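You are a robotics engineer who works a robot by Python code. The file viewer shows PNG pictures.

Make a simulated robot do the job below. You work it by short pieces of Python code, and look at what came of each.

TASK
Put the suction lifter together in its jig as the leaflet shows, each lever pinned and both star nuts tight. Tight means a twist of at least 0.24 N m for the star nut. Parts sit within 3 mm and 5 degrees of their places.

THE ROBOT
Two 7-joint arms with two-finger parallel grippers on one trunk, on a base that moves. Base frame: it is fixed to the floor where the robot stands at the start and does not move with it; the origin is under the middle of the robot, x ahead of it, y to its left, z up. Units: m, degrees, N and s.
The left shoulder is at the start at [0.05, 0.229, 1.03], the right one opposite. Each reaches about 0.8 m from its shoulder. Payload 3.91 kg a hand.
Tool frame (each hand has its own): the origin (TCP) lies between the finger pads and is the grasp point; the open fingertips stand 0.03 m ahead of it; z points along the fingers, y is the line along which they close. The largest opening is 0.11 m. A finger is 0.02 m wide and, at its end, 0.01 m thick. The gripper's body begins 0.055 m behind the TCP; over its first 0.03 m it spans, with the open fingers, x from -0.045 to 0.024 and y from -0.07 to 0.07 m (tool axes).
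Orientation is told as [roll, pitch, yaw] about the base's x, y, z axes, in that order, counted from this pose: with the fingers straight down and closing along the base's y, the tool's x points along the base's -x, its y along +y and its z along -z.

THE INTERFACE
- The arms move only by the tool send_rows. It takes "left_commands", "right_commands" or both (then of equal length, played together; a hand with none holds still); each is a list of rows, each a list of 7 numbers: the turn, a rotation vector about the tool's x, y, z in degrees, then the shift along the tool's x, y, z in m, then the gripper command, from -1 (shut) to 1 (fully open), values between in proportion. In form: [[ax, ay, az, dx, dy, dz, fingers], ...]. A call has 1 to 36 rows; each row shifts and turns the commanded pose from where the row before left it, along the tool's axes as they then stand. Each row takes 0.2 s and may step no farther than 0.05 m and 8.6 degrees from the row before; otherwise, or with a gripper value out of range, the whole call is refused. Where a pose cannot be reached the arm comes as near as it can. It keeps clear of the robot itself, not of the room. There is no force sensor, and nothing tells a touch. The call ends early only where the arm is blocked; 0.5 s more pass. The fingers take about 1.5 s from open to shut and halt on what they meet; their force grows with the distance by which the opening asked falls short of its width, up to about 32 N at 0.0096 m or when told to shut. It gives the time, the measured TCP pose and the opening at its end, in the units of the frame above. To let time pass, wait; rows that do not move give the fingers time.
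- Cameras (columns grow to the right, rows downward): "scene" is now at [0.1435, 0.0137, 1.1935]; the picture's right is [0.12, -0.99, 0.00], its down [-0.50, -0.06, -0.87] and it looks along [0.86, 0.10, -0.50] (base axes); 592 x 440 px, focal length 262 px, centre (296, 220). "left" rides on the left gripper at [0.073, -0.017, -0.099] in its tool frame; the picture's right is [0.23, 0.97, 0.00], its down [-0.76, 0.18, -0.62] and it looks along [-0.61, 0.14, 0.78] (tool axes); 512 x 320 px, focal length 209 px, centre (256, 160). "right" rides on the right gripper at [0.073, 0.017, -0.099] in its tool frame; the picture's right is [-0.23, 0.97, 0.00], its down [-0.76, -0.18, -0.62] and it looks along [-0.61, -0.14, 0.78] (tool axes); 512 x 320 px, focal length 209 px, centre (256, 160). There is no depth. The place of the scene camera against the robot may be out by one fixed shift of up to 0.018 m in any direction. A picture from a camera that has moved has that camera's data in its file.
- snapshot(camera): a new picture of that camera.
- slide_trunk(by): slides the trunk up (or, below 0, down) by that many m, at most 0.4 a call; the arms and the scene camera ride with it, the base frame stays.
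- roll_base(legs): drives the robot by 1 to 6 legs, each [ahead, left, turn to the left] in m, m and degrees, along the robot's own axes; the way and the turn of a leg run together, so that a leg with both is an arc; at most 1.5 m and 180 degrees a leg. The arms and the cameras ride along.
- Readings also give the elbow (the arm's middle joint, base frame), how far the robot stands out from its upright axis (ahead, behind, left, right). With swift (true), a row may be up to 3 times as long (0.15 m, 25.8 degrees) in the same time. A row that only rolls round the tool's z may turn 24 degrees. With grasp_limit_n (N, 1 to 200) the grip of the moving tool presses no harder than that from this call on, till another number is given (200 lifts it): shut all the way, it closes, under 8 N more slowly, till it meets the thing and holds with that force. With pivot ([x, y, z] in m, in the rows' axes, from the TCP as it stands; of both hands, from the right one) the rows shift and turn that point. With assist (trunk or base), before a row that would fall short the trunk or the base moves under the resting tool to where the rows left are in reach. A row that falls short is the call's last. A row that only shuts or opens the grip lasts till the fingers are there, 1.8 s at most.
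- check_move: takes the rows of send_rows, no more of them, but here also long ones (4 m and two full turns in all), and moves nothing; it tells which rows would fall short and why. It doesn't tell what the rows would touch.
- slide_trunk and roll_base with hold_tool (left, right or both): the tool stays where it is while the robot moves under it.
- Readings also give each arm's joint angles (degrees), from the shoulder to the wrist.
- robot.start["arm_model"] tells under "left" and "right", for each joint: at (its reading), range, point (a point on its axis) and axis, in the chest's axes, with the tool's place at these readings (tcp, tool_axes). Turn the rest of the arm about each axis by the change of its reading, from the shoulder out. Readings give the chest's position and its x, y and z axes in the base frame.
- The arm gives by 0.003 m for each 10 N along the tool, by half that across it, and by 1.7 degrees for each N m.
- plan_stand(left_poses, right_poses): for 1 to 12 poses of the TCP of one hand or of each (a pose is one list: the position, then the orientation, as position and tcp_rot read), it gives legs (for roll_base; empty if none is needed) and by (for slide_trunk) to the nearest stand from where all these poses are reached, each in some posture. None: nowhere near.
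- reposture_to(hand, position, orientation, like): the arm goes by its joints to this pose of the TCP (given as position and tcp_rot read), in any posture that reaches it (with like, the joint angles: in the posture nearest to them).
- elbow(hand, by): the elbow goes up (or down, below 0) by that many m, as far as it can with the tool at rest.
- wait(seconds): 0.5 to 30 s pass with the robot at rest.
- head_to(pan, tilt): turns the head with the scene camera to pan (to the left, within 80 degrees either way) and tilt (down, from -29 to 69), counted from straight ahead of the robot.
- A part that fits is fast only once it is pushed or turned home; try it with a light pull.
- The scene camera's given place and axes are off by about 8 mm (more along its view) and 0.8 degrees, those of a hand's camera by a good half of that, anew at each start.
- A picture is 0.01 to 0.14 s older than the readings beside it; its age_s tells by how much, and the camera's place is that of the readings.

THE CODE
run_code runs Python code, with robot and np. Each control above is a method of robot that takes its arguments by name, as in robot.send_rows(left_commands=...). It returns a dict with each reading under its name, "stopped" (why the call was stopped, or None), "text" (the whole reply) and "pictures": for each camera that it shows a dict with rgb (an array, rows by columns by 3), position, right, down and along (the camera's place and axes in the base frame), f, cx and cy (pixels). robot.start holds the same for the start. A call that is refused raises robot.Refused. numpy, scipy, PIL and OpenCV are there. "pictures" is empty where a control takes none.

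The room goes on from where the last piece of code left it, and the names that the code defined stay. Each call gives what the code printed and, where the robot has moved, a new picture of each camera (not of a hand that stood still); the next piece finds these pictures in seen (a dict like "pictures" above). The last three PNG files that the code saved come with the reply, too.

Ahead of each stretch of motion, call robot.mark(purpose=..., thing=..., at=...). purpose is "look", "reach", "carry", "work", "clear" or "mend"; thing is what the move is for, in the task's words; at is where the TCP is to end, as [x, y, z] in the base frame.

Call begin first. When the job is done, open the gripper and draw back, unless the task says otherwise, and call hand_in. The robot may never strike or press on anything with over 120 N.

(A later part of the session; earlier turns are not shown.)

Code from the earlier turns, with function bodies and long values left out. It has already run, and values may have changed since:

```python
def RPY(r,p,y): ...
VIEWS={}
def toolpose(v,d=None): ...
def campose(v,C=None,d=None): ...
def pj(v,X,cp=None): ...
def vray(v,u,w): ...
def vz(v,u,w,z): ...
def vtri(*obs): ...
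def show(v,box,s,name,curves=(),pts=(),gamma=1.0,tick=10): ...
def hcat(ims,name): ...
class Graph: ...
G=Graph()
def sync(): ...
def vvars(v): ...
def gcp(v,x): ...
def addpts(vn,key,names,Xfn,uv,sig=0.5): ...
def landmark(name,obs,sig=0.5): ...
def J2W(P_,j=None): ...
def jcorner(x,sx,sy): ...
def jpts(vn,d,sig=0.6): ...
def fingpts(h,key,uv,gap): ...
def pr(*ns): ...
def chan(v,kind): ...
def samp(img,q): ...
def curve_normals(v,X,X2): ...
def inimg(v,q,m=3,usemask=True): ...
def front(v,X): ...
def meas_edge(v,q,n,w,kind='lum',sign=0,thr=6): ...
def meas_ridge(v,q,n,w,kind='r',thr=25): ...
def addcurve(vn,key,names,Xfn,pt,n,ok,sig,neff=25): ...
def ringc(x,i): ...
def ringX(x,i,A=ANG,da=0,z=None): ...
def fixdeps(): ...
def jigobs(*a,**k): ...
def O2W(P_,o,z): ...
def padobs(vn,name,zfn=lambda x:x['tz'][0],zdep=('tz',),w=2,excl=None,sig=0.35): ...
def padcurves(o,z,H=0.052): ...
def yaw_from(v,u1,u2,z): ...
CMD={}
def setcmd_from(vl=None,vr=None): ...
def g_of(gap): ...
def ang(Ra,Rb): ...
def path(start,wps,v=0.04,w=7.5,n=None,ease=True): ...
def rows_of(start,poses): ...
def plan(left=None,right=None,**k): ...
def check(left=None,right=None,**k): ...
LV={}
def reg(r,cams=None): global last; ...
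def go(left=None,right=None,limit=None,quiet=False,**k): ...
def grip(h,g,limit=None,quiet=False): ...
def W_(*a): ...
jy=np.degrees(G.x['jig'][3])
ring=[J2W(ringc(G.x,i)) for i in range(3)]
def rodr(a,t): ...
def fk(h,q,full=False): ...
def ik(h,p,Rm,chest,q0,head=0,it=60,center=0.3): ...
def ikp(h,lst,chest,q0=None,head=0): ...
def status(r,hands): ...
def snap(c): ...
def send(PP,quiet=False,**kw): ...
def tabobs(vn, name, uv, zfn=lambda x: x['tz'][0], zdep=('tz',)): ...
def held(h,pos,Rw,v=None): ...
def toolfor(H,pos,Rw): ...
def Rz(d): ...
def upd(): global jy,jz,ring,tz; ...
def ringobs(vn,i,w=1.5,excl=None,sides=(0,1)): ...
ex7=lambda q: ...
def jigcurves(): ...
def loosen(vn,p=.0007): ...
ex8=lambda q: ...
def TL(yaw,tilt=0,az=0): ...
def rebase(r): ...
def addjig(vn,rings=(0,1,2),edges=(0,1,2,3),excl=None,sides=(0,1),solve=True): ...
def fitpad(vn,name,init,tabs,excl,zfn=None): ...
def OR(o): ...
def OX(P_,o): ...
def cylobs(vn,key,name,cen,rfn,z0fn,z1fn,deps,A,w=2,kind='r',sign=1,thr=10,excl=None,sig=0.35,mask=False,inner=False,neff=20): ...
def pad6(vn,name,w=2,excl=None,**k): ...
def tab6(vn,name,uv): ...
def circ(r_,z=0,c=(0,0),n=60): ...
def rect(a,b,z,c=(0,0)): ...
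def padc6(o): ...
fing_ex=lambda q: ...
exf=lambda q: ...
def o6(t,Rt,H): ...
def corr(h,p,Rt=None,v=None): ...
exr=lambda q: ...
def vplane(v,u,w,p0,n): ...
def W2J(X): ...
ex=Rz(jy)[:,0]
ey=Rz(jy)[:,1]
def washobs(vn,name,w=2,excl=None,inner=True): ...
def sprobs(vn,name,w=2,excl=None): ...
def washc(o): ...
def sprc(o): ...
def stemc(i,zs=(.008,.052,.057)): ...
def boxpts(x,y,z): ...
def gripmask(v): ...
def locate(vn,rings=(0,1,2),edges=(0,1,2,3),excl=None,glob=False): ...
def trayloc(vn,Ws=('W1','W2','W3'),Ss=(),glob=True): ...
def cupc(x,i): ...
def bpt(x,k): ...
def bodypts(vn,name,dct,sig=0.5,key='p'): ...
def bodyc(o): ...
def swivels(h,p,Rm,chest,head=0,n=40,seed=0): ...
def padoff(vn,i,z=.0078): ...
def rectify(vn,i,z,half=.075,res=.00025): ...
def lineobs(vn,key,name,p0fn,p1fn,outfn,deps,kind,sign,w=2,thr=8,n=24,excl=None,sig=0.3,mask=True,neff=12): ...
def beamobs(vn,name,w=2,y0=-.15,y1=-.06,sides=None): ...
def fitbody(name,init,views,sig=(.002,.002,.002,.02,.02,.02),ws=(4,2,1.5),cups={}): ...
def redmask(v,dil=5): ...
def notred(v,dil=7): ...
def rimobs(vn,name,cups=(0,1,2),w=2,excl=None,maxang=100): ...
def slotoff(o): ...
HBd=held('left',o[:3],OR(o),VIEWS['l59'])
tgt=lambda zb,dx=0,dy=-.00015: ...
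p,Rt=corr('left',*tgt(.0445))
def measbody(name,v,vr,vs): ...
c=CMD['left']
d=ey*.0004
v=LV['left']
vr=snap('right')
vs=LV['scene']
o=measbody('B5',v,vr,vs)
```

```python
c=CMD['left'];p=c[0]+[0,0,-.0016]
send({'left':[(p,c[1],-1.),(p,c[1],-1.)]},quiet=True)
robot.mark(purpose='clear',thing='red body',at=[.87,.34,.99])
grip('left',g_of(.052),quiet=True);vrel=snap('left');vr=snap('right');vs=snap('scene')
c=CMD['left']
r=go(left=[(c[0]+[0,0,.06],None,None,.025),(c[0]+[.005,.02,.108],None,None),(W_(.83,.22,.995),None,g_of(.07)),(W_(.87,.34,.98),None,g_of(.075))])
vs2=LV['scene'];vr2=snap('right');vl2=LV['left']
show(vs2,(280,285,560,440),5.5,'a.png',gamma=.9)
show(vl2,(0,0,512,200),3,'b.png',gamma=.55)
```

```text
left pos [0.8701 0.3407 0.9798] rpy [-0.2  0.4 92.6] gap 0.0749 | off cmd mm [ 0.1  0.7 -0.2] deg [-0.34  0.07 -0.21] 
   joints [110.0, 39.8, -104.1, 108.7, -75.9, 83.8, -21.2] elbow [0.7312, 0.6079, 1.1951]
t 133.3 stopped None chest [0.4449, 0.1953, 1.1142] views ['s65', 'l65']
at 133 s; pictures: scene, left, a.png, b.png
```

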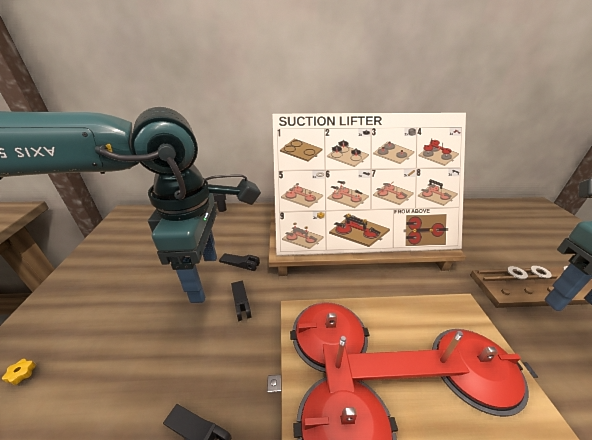

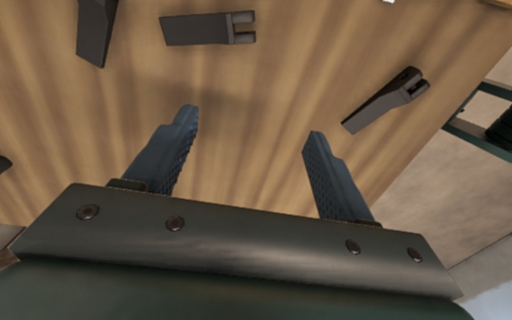

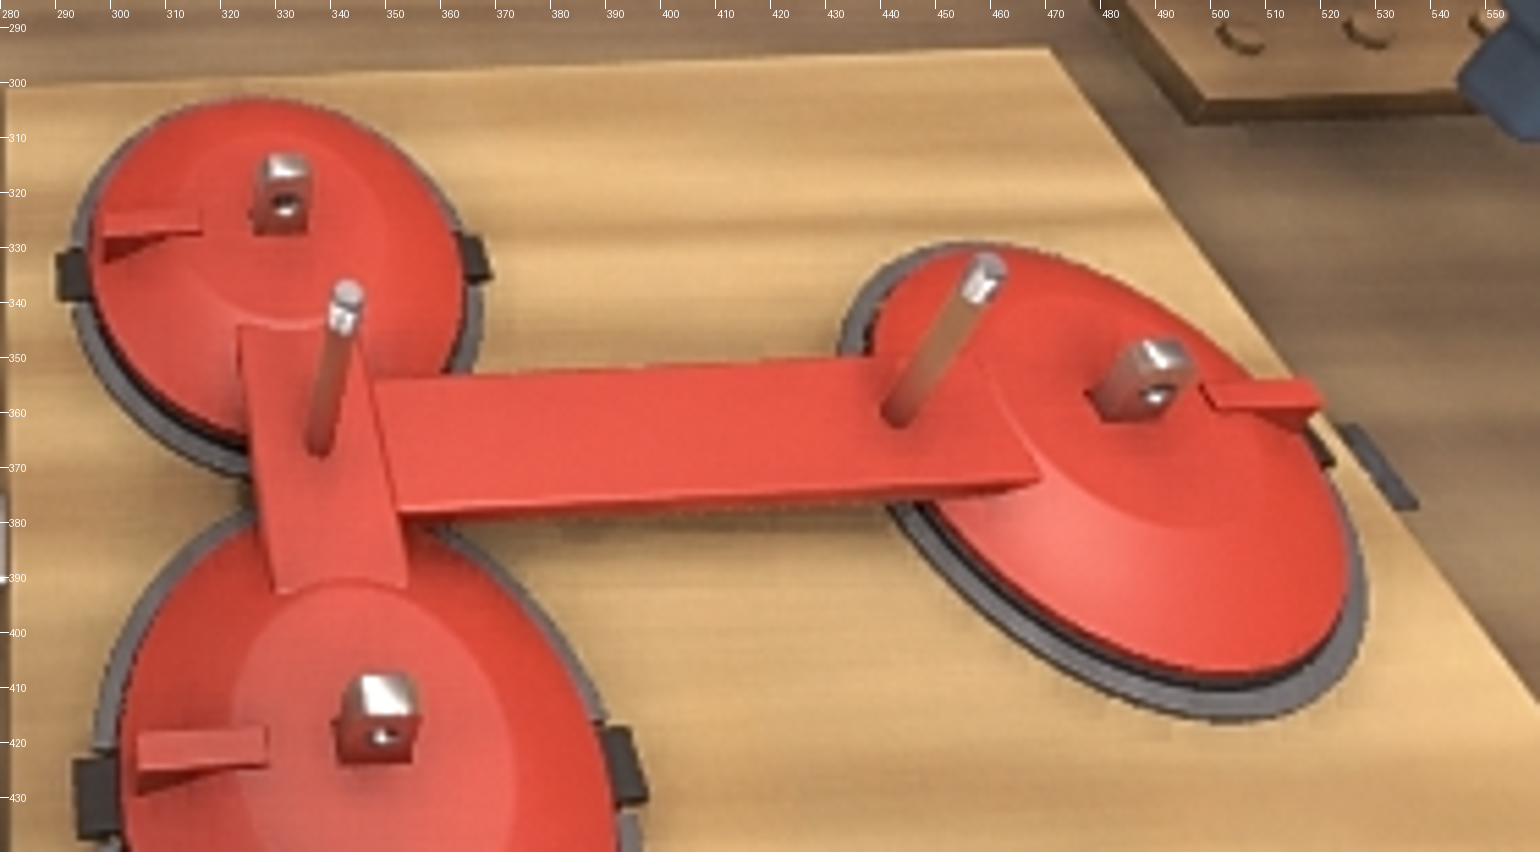

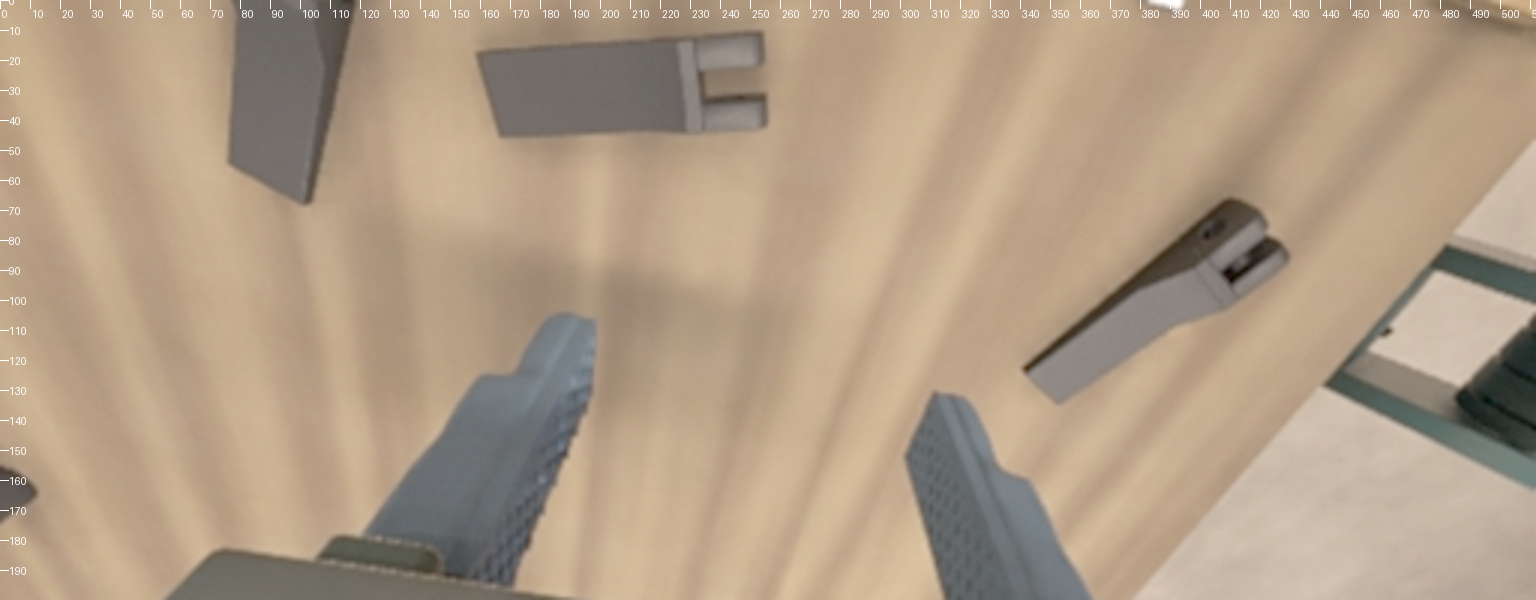

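```python
locate(vs2['name'],(0,1,2),(1,2,3),notred(vs2,3));locate(vr2['name'],(0,1,2),(0,1),notred(vr2,5))
G.var('BJ',o,(.002,.002,.002,.01,.01,.01))
for w in(2,1.5):
    rimobs(vr2['name'],'BJ',(0,1,2),w,maxang=110);rimobs(vs2['name'],'BJ',(0,1,2),w,maxang=180);beamobs(vs2['name'],'BJ',w);G.solve(free=['BJ'])
slotoff(G.x['BJ'])
robot.mark(purpose='reach',thing='first washer',at=[.986,-.293,.872])
r=robot.roll_base(legs=[[0.006,-0.195,0]],hold_tool='left');rebase(r)
hcat([show('r44',(10,80,130,150),7,None,gamma=.45),show('r37',(0,0,100,90),7,None,gamma=.45)],'a.png')
hcat([show('r45',(0,115,105,185),8,None,gamma=.45),show('r38',(0,0,90,100),7,None,gamma=.45)],'b.png')
hcat([show('r17',(50,25,130,130),7,None,gamma=.45),show('l4',(0,0,160,95),6,None,gamma=.45)],'c.png')
```

```text
s65 n 194 mad 0.35 d [-0.4  0.7 -1.1] sd [0.4 0.4 0.4] pose [0.5847 0.1958 1.2676] 
r65 n 109 mad 0.64 d [-0.  -0.3 -0.9] sd [0.2 0.1 0.3] pose [ 0.8196 -0.2003  0.9844] ('off cmd', array([-0.1,  0.6, -1.1]))
 slot 0 minus stem (jig axes, mm) [ 0.24  0.34 23.23]
 slot 1 minus stem (jig axes, mm) [ 0.28  0.18 22.57]
 slot 2 minus stem (jig axes, mm) [-0.    0.46 23.75]
left pos [0.8698 0.3411 0.9802] rpy [-0.2  0.4 92.6] gap 0.0749 | off cmd mm [0. 0. 0.] deg [0. 0. 0.] 
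   joints [112.4, 68.9, -106.5, 108.2, -80.9, 91.4, -49.3] elbow [0.619, 0.5097, 1.1613]
right pos [ 0.8243 -0.395   0.9847] rpy [  -0.2   -0.4 -177.1] gap 0.0502 | off cmd mm [0. 0. 0.] deg [0. 0. 0.] 
   joints [103.8, 81.9, -93.4, 112.8, -83.9, 99.0, 28.4] elbow [0.5623, -0.5332, 1.1295]
t 137.7 stopped None chest [0.4503, 0.0009, 1.1143] views ['s66', 'l66', 'r66']
[0.4508, 0.0022, 0.1]
at 138 s; pictures: scene, right, a.png, b.png, c.png
```

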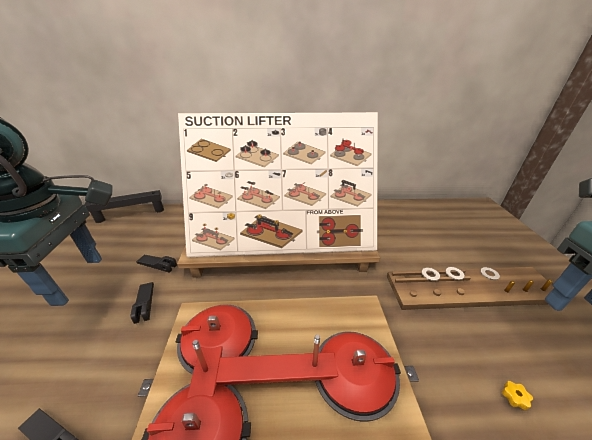

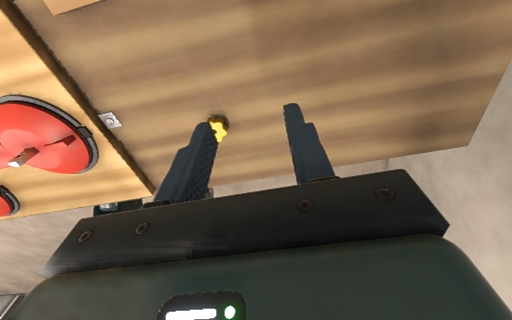

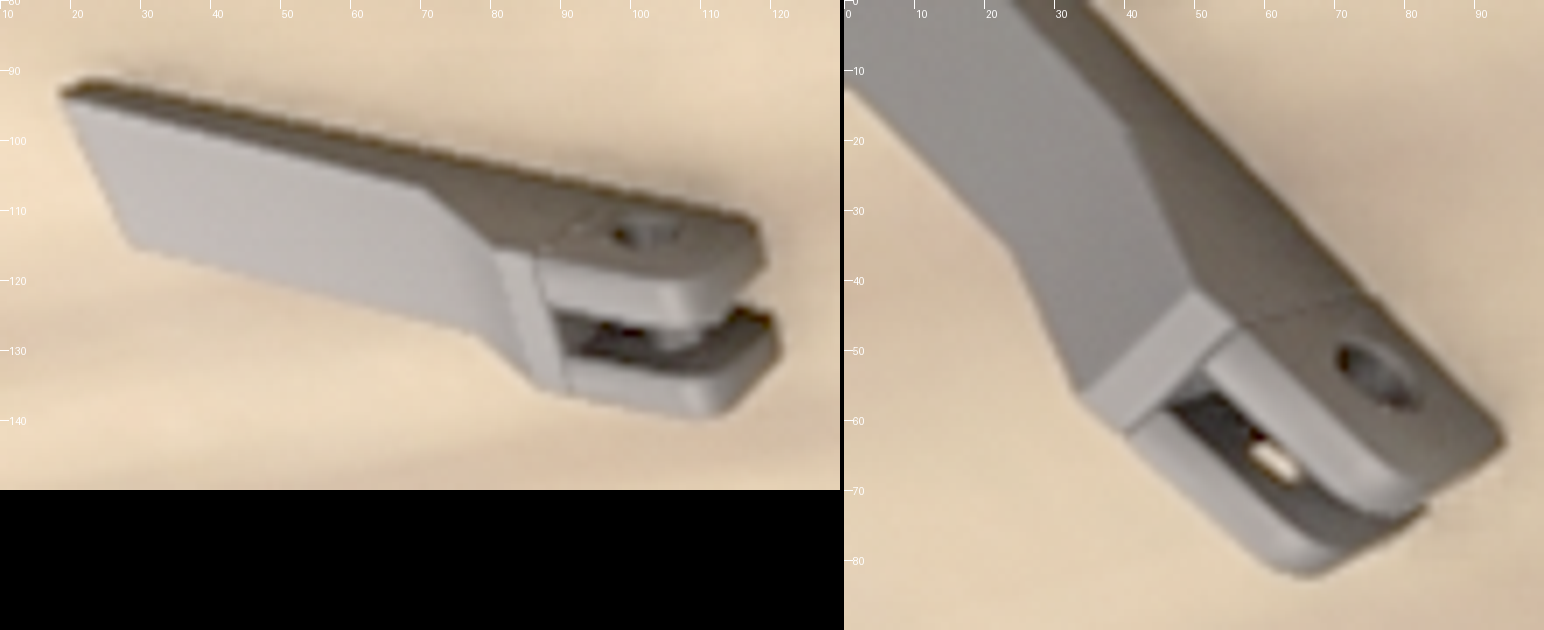

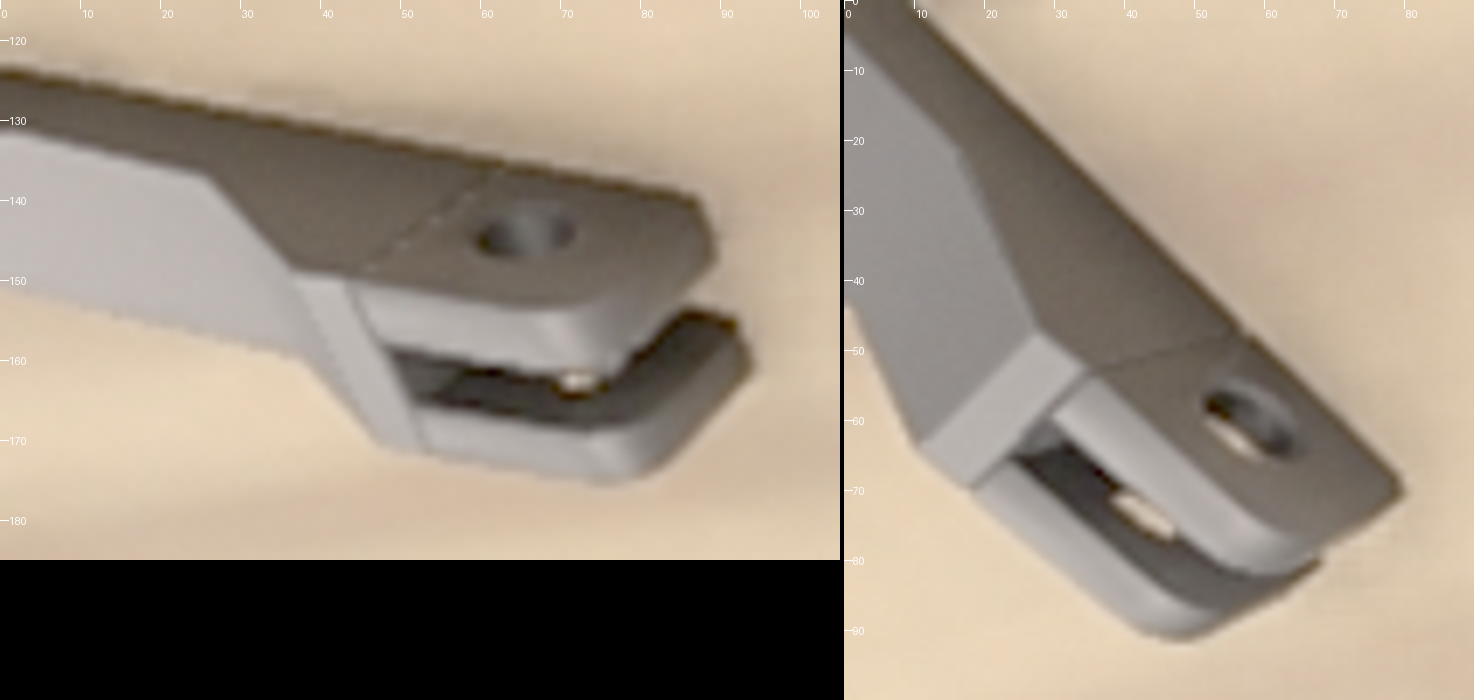

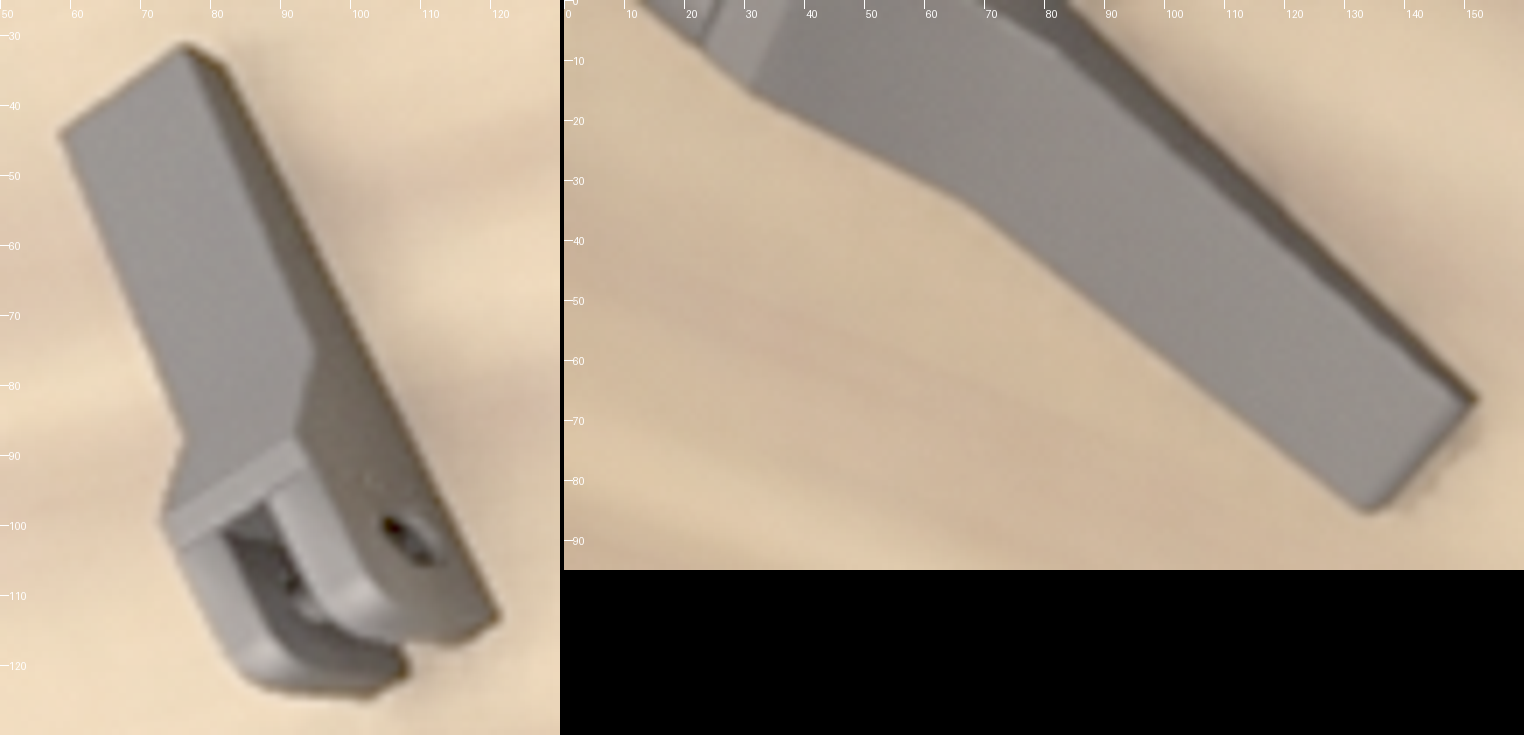

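```python
RW=RPY(0,0,-87.2);Wp=G.x['W1'].copy();print(Wp,G.x['washd'])
wp=[(W_(Wp[0]-.02,Wp[1]-.012,.935),RPY(0,0,-97),g_of(.05)),(W_(Wp[0],Wp[1],.90),RW,g_of(.048),.025)]
check(right=wp)
r=go(right=wp,w=8.2);v=LV['right'];trayloc(v['name'],('W1','W2'));pr('W1','W2','washd','trz')
show(v,(150,40,350,200),7,'a.png',washc(G.x['W1'])+washc(G.x['W2']),gamma=.9)
```

```text
[ 0.9859 -0.2927  0.845  -0.0012 -0.0014  0.    ] [0.0181 0.0096 0.0005]
14 rows: every row is in reach
right pos [ 0.9871 -0.2923  0.8986] rpy [ -0.1   0.  -86.9] gap 0.0481 | off cmd mm [ 1.3  0.4 -1.4] deg [0.05 0.09 0.33] 
   joints [90.2, 47.0, -95.0, 80.4, -89.0, 85.4, -59.6] elbow [0.725, -0.4406, 1.1148]
t 140.8 stopped None chest [0.4486, 0.0011, 1.1147] views ['s67', 'r67']
r67 [ 0.9868 -0.2918  0.899 ] off cmd [ 1.   0.9 -1. ]
W1 [ 0.9858 -0.2927  0.845  -0.0004 -0.0015 -0.    ] +- [0.0002 0.0002 0.0004 0.0028 0.0032 0.0001]
W2 [ 0.9882 -0.3468  0.845  -0.0021 -0.0007  0.    ] +- [0.0002 0.0002 0.0004 0.0029 0.0034 0.0001]
washd [0.0181 0.0096 0.0004] +- [0.     0.     0.0001]
trz [0.8347] +- [0.0004]
at 141 s; pictures: scene, right, a.png
```

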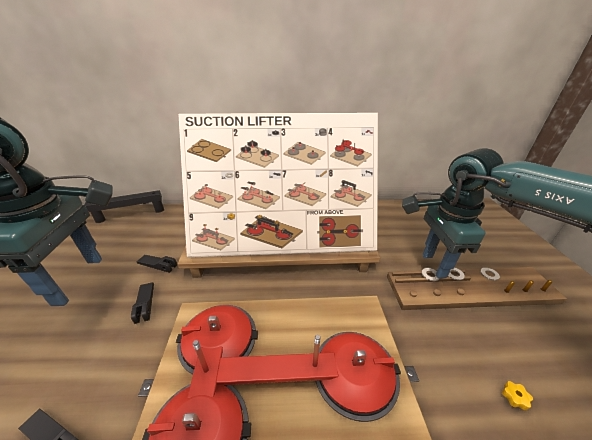

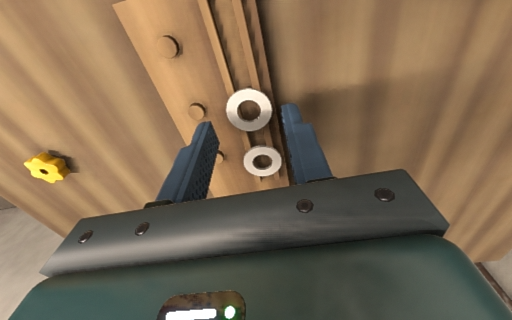

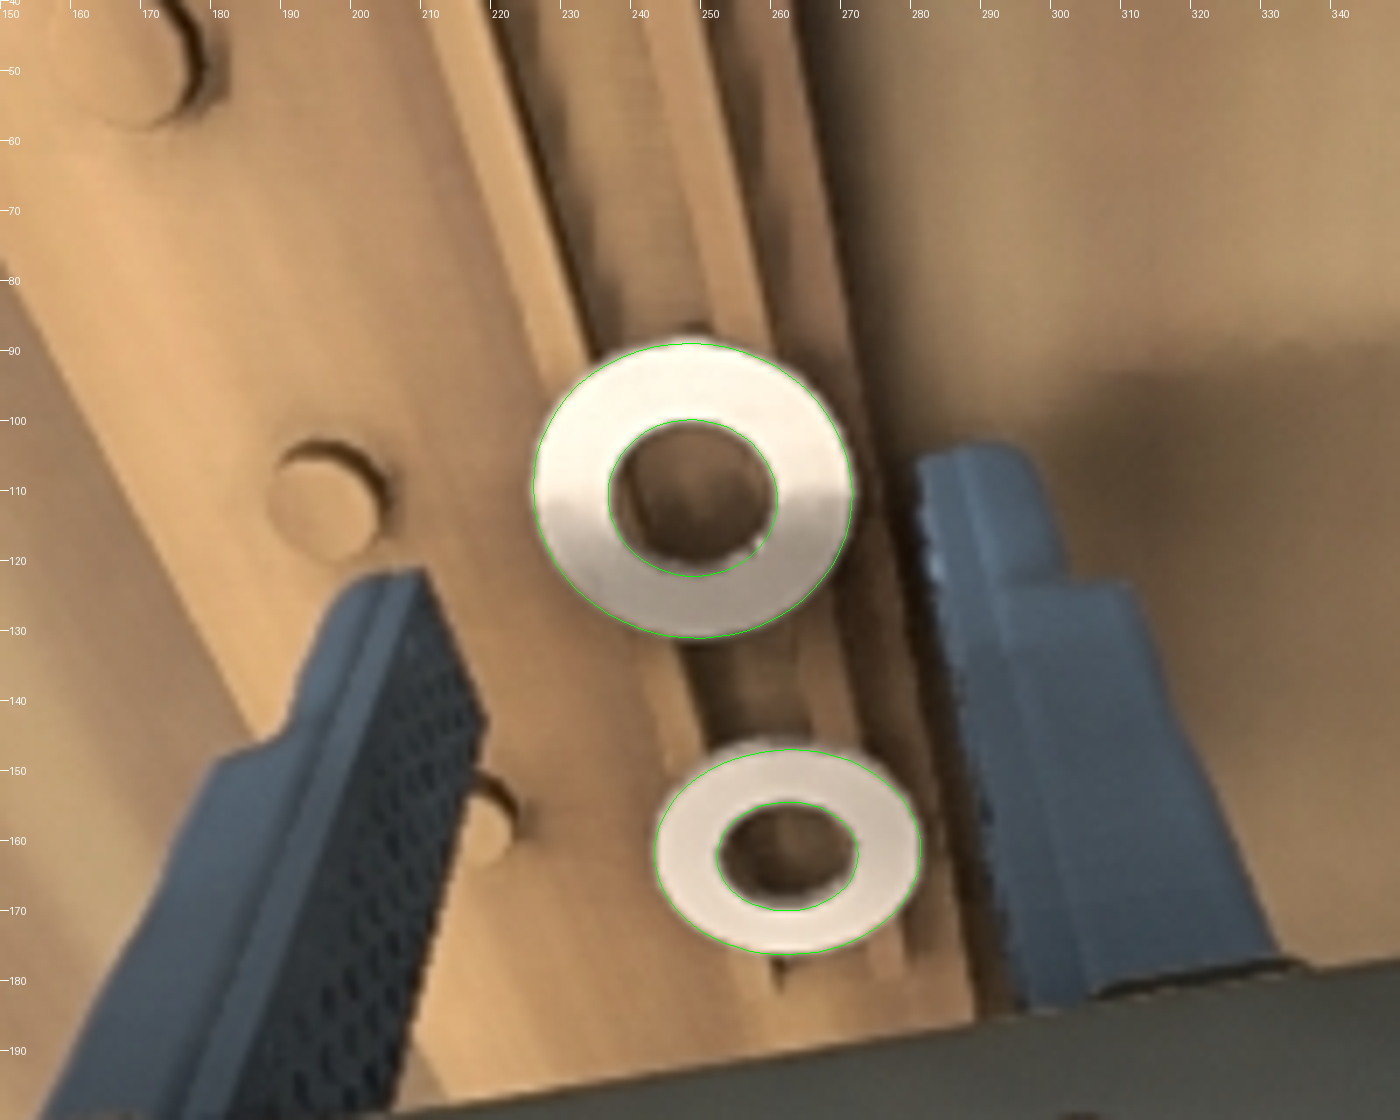

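```python
def heldwasher(name,v,init,w=(2.5,1.5)):
    G.var(name,init,(.002,.002,.002,.03,.03,1e-4))
    for w_ in w:
        washobs(v['name'],name,w_,lambda q:~inimg(v,q));G.solve(free=[name])
    o=G.x[name];H=held('right',o[:3],OR(o),v);print(name,'in hand',(H[0]*1000).round(2),'tilt',np.degrees(o[3:5]).round(1),'sd',(G.sd[name][:3]*1000).round(2))
    for k in list(G.F):
        if isinstance(k,tuple) and k[1] in(name+'o',name+'i'): G.F.pop(k)
    return H
Wp=G.x['W1'].copy()
p,Rt=corr('right',[Wp[0],Wp[1],.8695],RW)
go(right=[(p,Rt,g_of(.046))],v=.02,quiet=True)
r=grip('right',-1,limit=20);vg=LV['right'];trayloc(vg['name'],('W2',),glob=False)
HW=heldwasher('Wh',vg,Wp)
p,Rt=toolfor(HW,ring[1]+[0,0,.057+.010],np.eye(3));Rt=RW;print(p)
c=CMD['right']
wp=[(c[0]+[0,0,.035],None,None,.02),(W_(.92,-.2,.975),None,None),(W_(.87,.03,.98),None,None),(p+[.004,-.012,.03],Rt,None),(p,Rt,None,.02)]
check(right=wp)
show(vg,(190,80,310,180),10,'a.png',washc(G.x['Wh']),gamma=.9)
```

```text
right pos [ 0.9853 -0.2923  0.8688] rpy [ -0.   -0.  -87.3] gap 0.034 | off cmd mm [ 0.4  1.2 -1.6] deg [0.03 0.14 0.18] 
   joints [87.2, 46.8, -95.7, 80.0, -90.5, 82.1, -59.3] elbow [0.7255, -0.4404, 1.1032]
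t 142.8 stopped None chest [0.4486, 0.0011, 1.1147] views ['s69', 'r69']
r69 [ 0.9854 -0.2923  0.8691] off cmd [ 0.5  1.3 -1.4]
Wh in hand [-1.18 -0.49 25.5 ] tilt [-0.1 -0.3] sd [0.15 0.47 0.85]
[0.8433 0.138  0.9287]
17 rows: every row is in reach
at 143 s; pictures: scene, right, a.png
```

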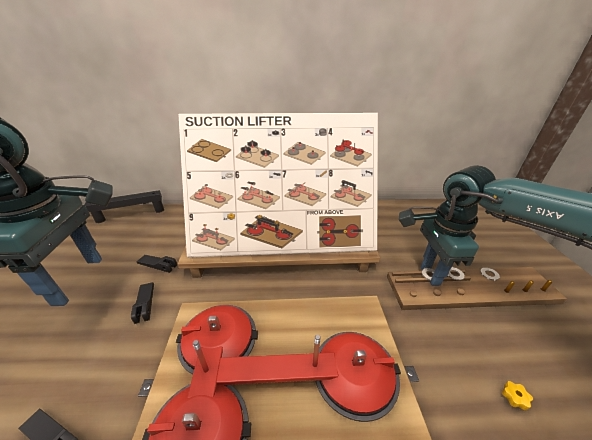

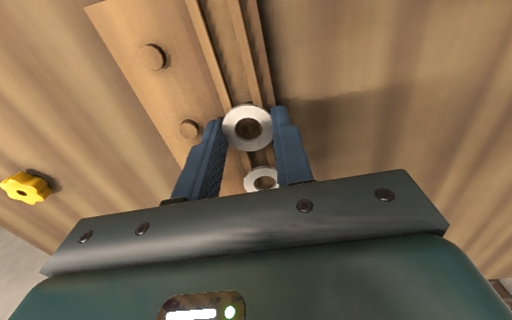

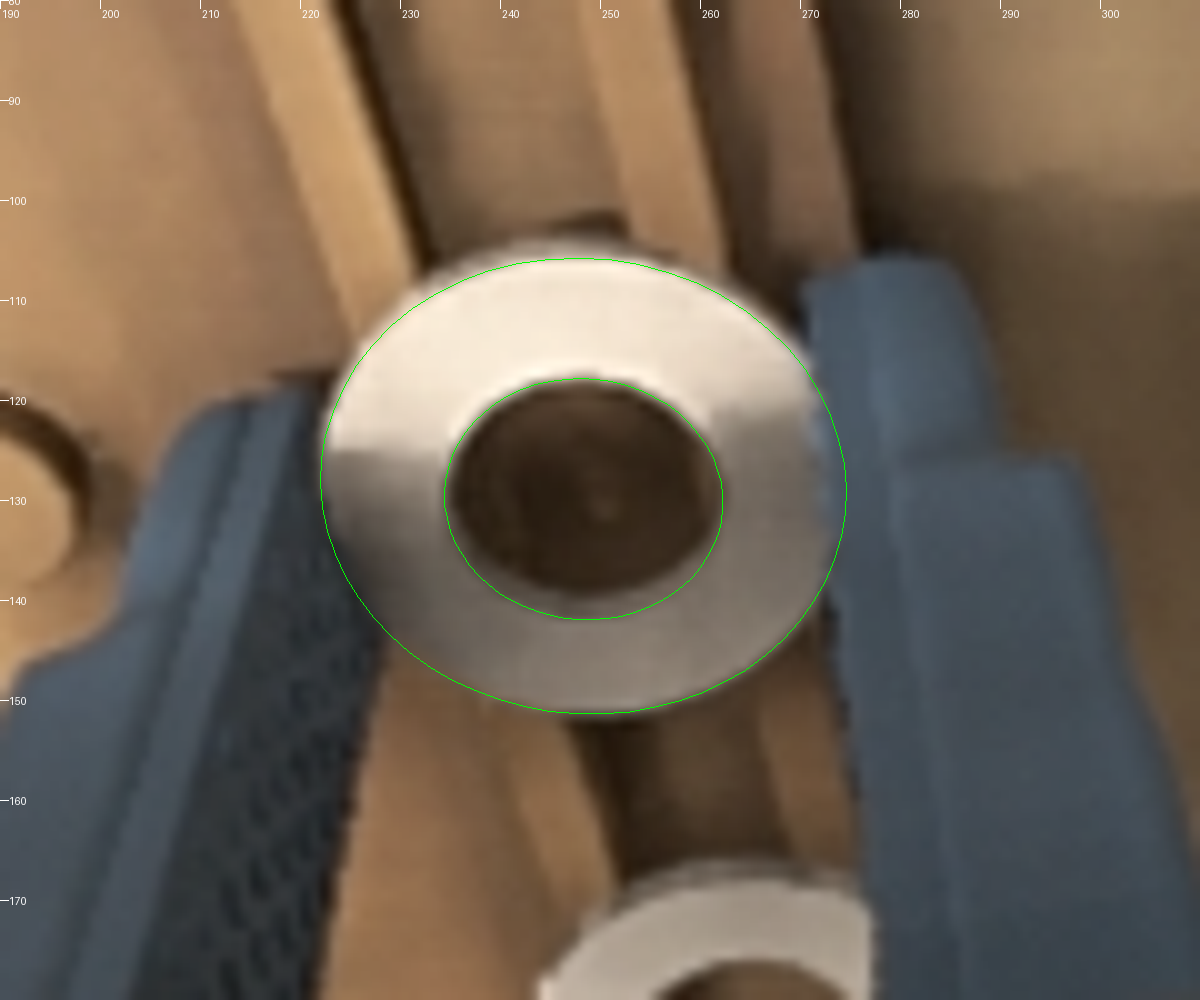

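```python
def heldwasher(name,v,init,w=(2.5,1.5),sz=.0004):
    G.var(name,init,(.002,.002,sz,.02,.02,1e-4))
    for w_ in w:
        washobs(v['name'],name,w_,lambda q:~inimg(v,q));G.solve(free=[name])
    o=G.x[name];H=held('right',o[:3],OR(o),v);print(name,'in hand',(H[0]*1000).round(2),'tilt',np.degrees(o[3:5]).round(1),'sd',(G.sd[name][:3]*1000).round(2))
    for k in list(G.F):
        if isinstance(k,tuple) and k[1] in(name+'o',name+'i'): G.F.pop(k)
    return H
HW=heldwasher('Wh',vg,Wp)
p=ring[1]+[0,0,.057+.010]-RW@HW[0]
wp=[(c[0]+[0,0,.035],None,None,.02),(W_(.92,-.2,.975),None,None),(W_(.87,.03,.98),None,None),(p+[.004,-.012,.03],RW,None),(p,RW,None,.02)]
robot.mark(purpose='carry',thing='first washer',at=list(ring[1]+[0,0,.058]))
r=go(right=wp,v=.035);v=LV['right']
def locB(vn,cups=(0,1,2),rings=(0,1,2),edges=(0,1,2,3),excl=None):
    v=VIEWS[vn];nr=notred(v,3);ee=(lambda q:nr(q)|excl(q)) if excl else nr
    locate(vn,rings,edges,ee)
locB(v['name'],excl=lambda q:np.linalg.norm(q-[248,128],axis=1)<30)
HW2=heldwasher('Wh',v,o6(*toolpose(v),HW));print((W2J(G.x['Wh'][:3])-ringc(G.x,1))*1000)
show(v,(160,10,340,170),8,'a.png',washc(G.x['Wh'])+stemc(1,(.027,.052,.057))+jigcurves(),gamma=.9)
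```

```text
Wh in hand [-0.55 -0.3  24.34] tilt [ 0.9 -0.2] sd [0.1  0.21 0.36]
right pos [0.8432 0.1388 0.9268] rpy [ -0.1  -0.  -87.3] gap 0.0335 | off cmd mm [ 0.2  1.4 -0.8] deg [-0.01  0.05 -0.09] 
   joints [94.6, -8.9, -94.4, 77.3, -84.4, 86.1, -6.8] elbow [0.8025, -0.1582, 1.134]
t 147.1 stopped None chest [0.4496, 0.0012, 1.1133] views ['s70', 'r70']
r70 n 118 mad 0.34 d [0.5 0.3 0.2] sd [0.1 0.1 0.1] pose [0.8437 0.1391 0.927 ] ('off cmd', array([ 0.7,  1.7, -0.6]))
Wh in hand [ 0.23 -0.18 23.77] tilt [-1.6  0.5] sd [0.11 0.21 0.36]
[ 0.8244  2.4576 66.9823]
at 147 s; pictures: scene, right, a.png
```

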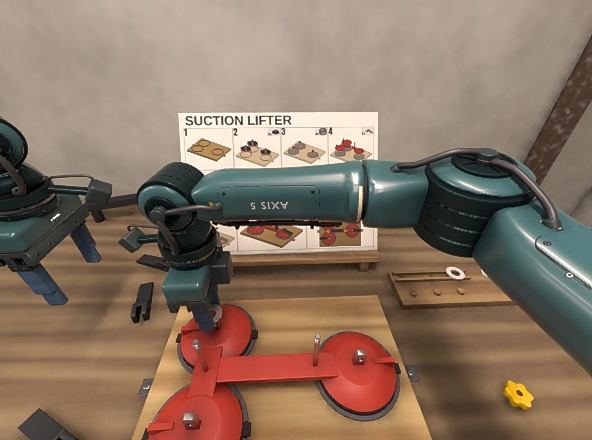

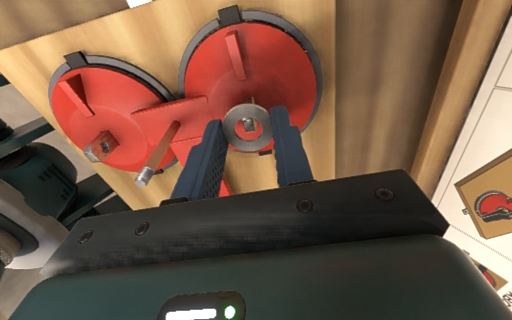

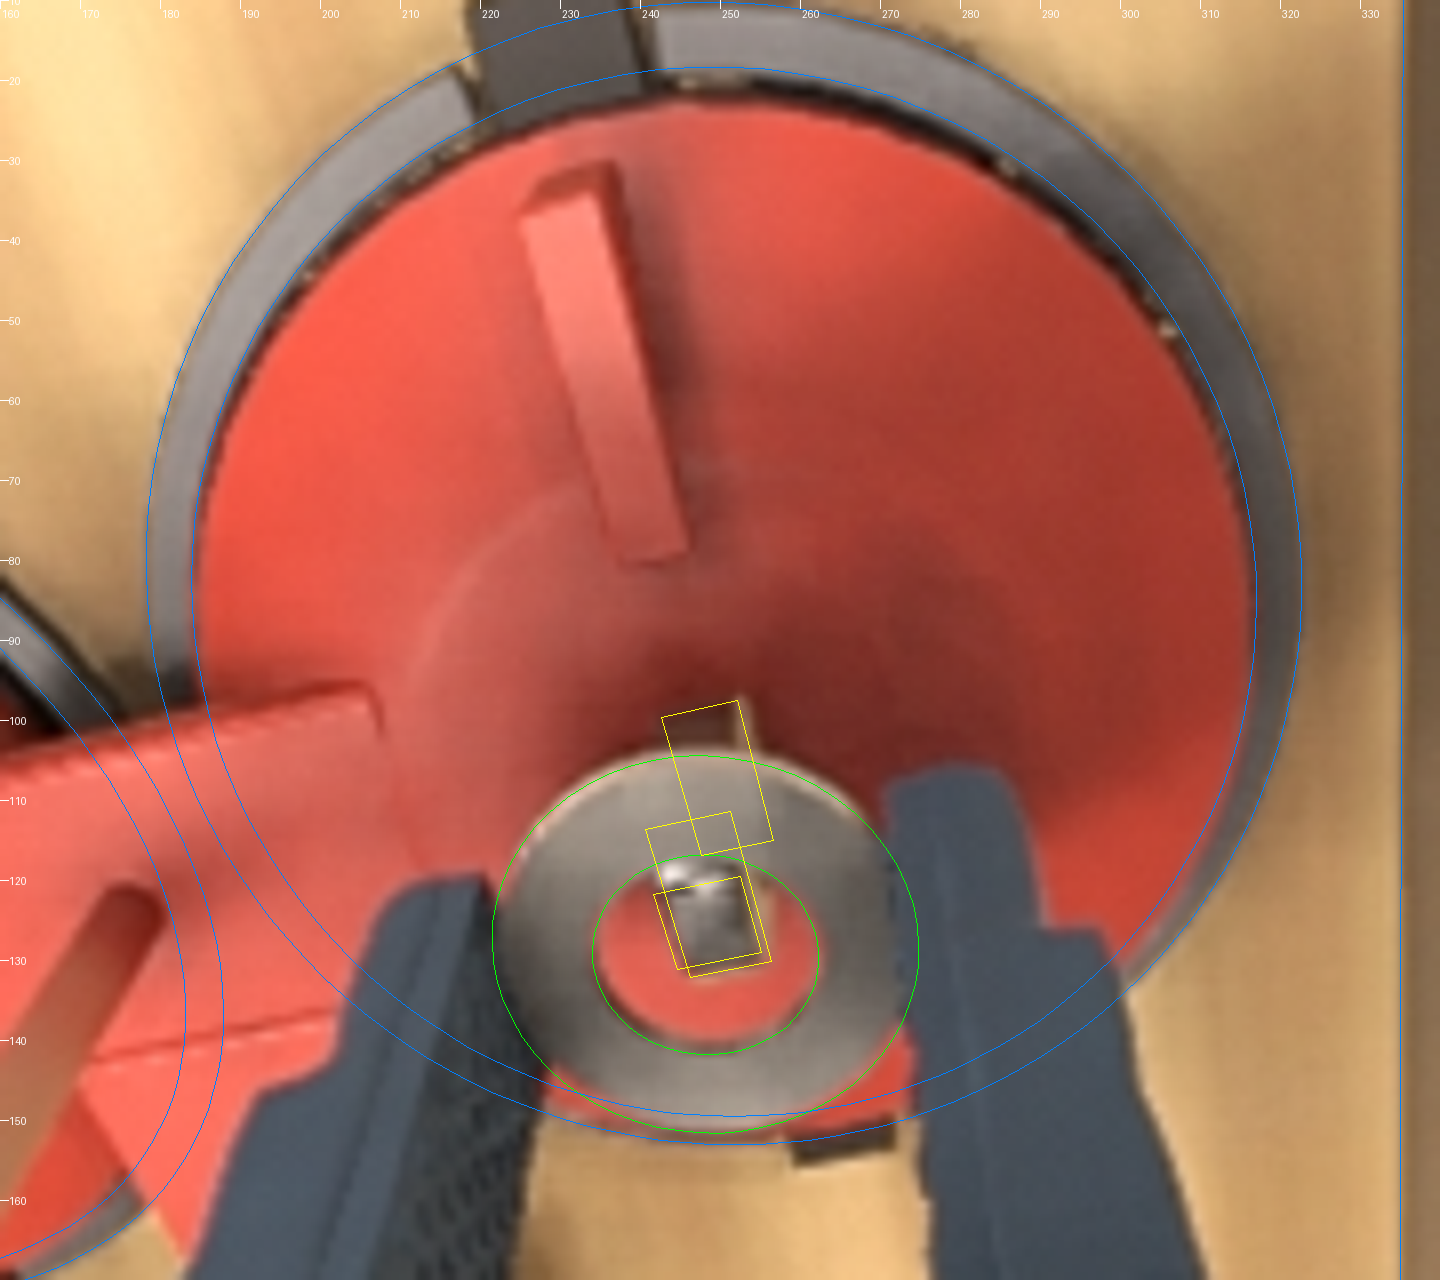

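```python
def relabel(h,v=None,k=1.0):
    v=v or LV[h];t,Rm=toolpose(v);d=(t-v['cmd'][0])*k;CMD[h][0]=CMD[h][0]+d;v['cmd'][0]=v['cmd'][0]+d
relabel('right')
def downwasher(i,HW,dxy=(0,0),zend=.0575):
    tg=J2W(ringc(G.x,i)+[dxy[0],dxy[1],0])-RW@np.array([HW[0][0],HW[0][1],0])
    p,_=corr('right',tg);z=lambda h:W_(p[0],p[1],p[2]+h)
    z0=toolpose(LV['right'])[0][2]-jz
    return go(right=[(z(z0-.003),None,None,.003),(z(z0-.016),None,None,.005),(z(zend),None,None,.008)])
r=downwasher(1,HW,(.0003,0));v=LV['right']
show(v,(190,80,310,180),9,'a.png',washc(o6(*toolpose(v),HW)),gamma=.9)
```

```text
right pos [0.8432 0.1361 0.8956] rpy [  0.1   0.  -87.3] gap 0.0335 | off cmd mm [-0.1 -1.3  1.9] deg [ 0.   -0.06 -0.12] 
   joints [91.7, -8.9, -97.0, 77.6, -86.7, 83.3, -6.4] elbow [0.8074, -0.1637, 1.1194]
t 148.9 stopped None chest [0.4492, 0.0008, 1.1135] views ['s71', 'r71']
at 149 s; pictures: scene, right, a.png
```

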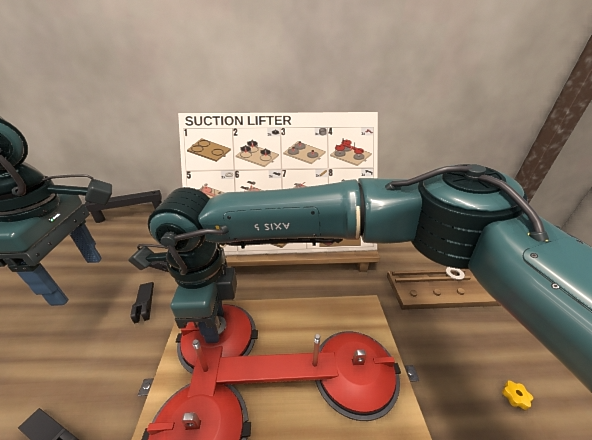

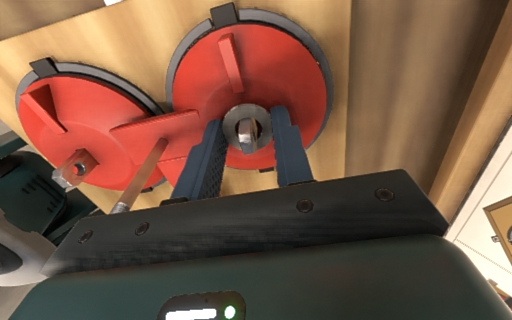

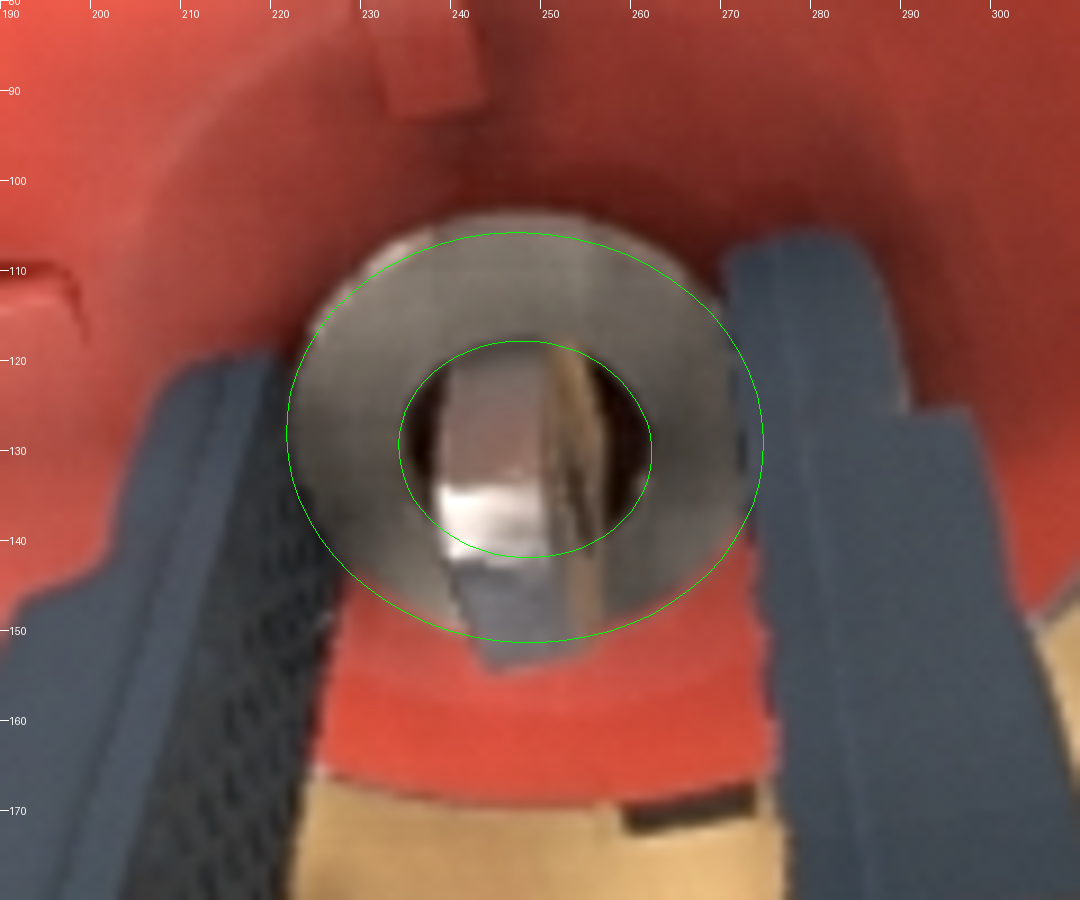

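```python
locB('r71',excl=lambda q:np.linalg.norm(q-[248,128],axis=1)<30)
robot.mark(purpose='clear',thing='first washer',at=list(ring[1]+[0,0,.14]))
grip('right',g_of(.045),quiet=True);vd=snap('right')
Wp=G.x['W2'].copy();c=CMD['right']
robot.mark(purpose='reach',thing='second washer',at=[Wp[0],Wp[1],.8695])
wp=[(c[0]+[0,0,.045],None,None,.03),(c[0]+[.02,-.05,.085],None,None),(W_(.95,-.29,.95),None,None),(W_(Wp[0],Wp[1],.893),RW,g_of(.047),.03)]
r=go(right=wp,v=.045);v=LV['right'];trayloc(v['name'],('W2','W3'))
hcat([show(vd,(190,80,310,180),6,None,gamma=.9),show(v,(170,60,330,200),5,None,washc(G.x['W2'])+washc(G.x['W3']),gamma=.9)],'a.png')
```

```text
r71 n 104 mad 0.56 d [-0.3  0.4  0.1] sd [0.1 0.1 0.1] pose [0.8429 0.1365 0.8957] ('off cmd', array([-0.4, -0.9,  2. ]))
right pos [ 0.9876 -0.3484  0.8931] rpy [ -0.1   0.  -87.3] gap 0.0464 | off cmd mm [-0.6 -1.6  0.1] deg [ 0.04  0.1  -0.06] 
   joints [90.0, 51.4, -95.7, 76.6, -88.6, 84.4, -67.5] elbow [0.7105, -0.4571, 1.1149]
t 153.5 stopped None chest [0.4492, 0.002, 1.1152] views ['s73', 'r73']
r73 [ 0.9882 -0.3469  0.8931] off cmd [-0.1 -0.1  0.1]
at 154 s; pictures: scene, right, a.png
```

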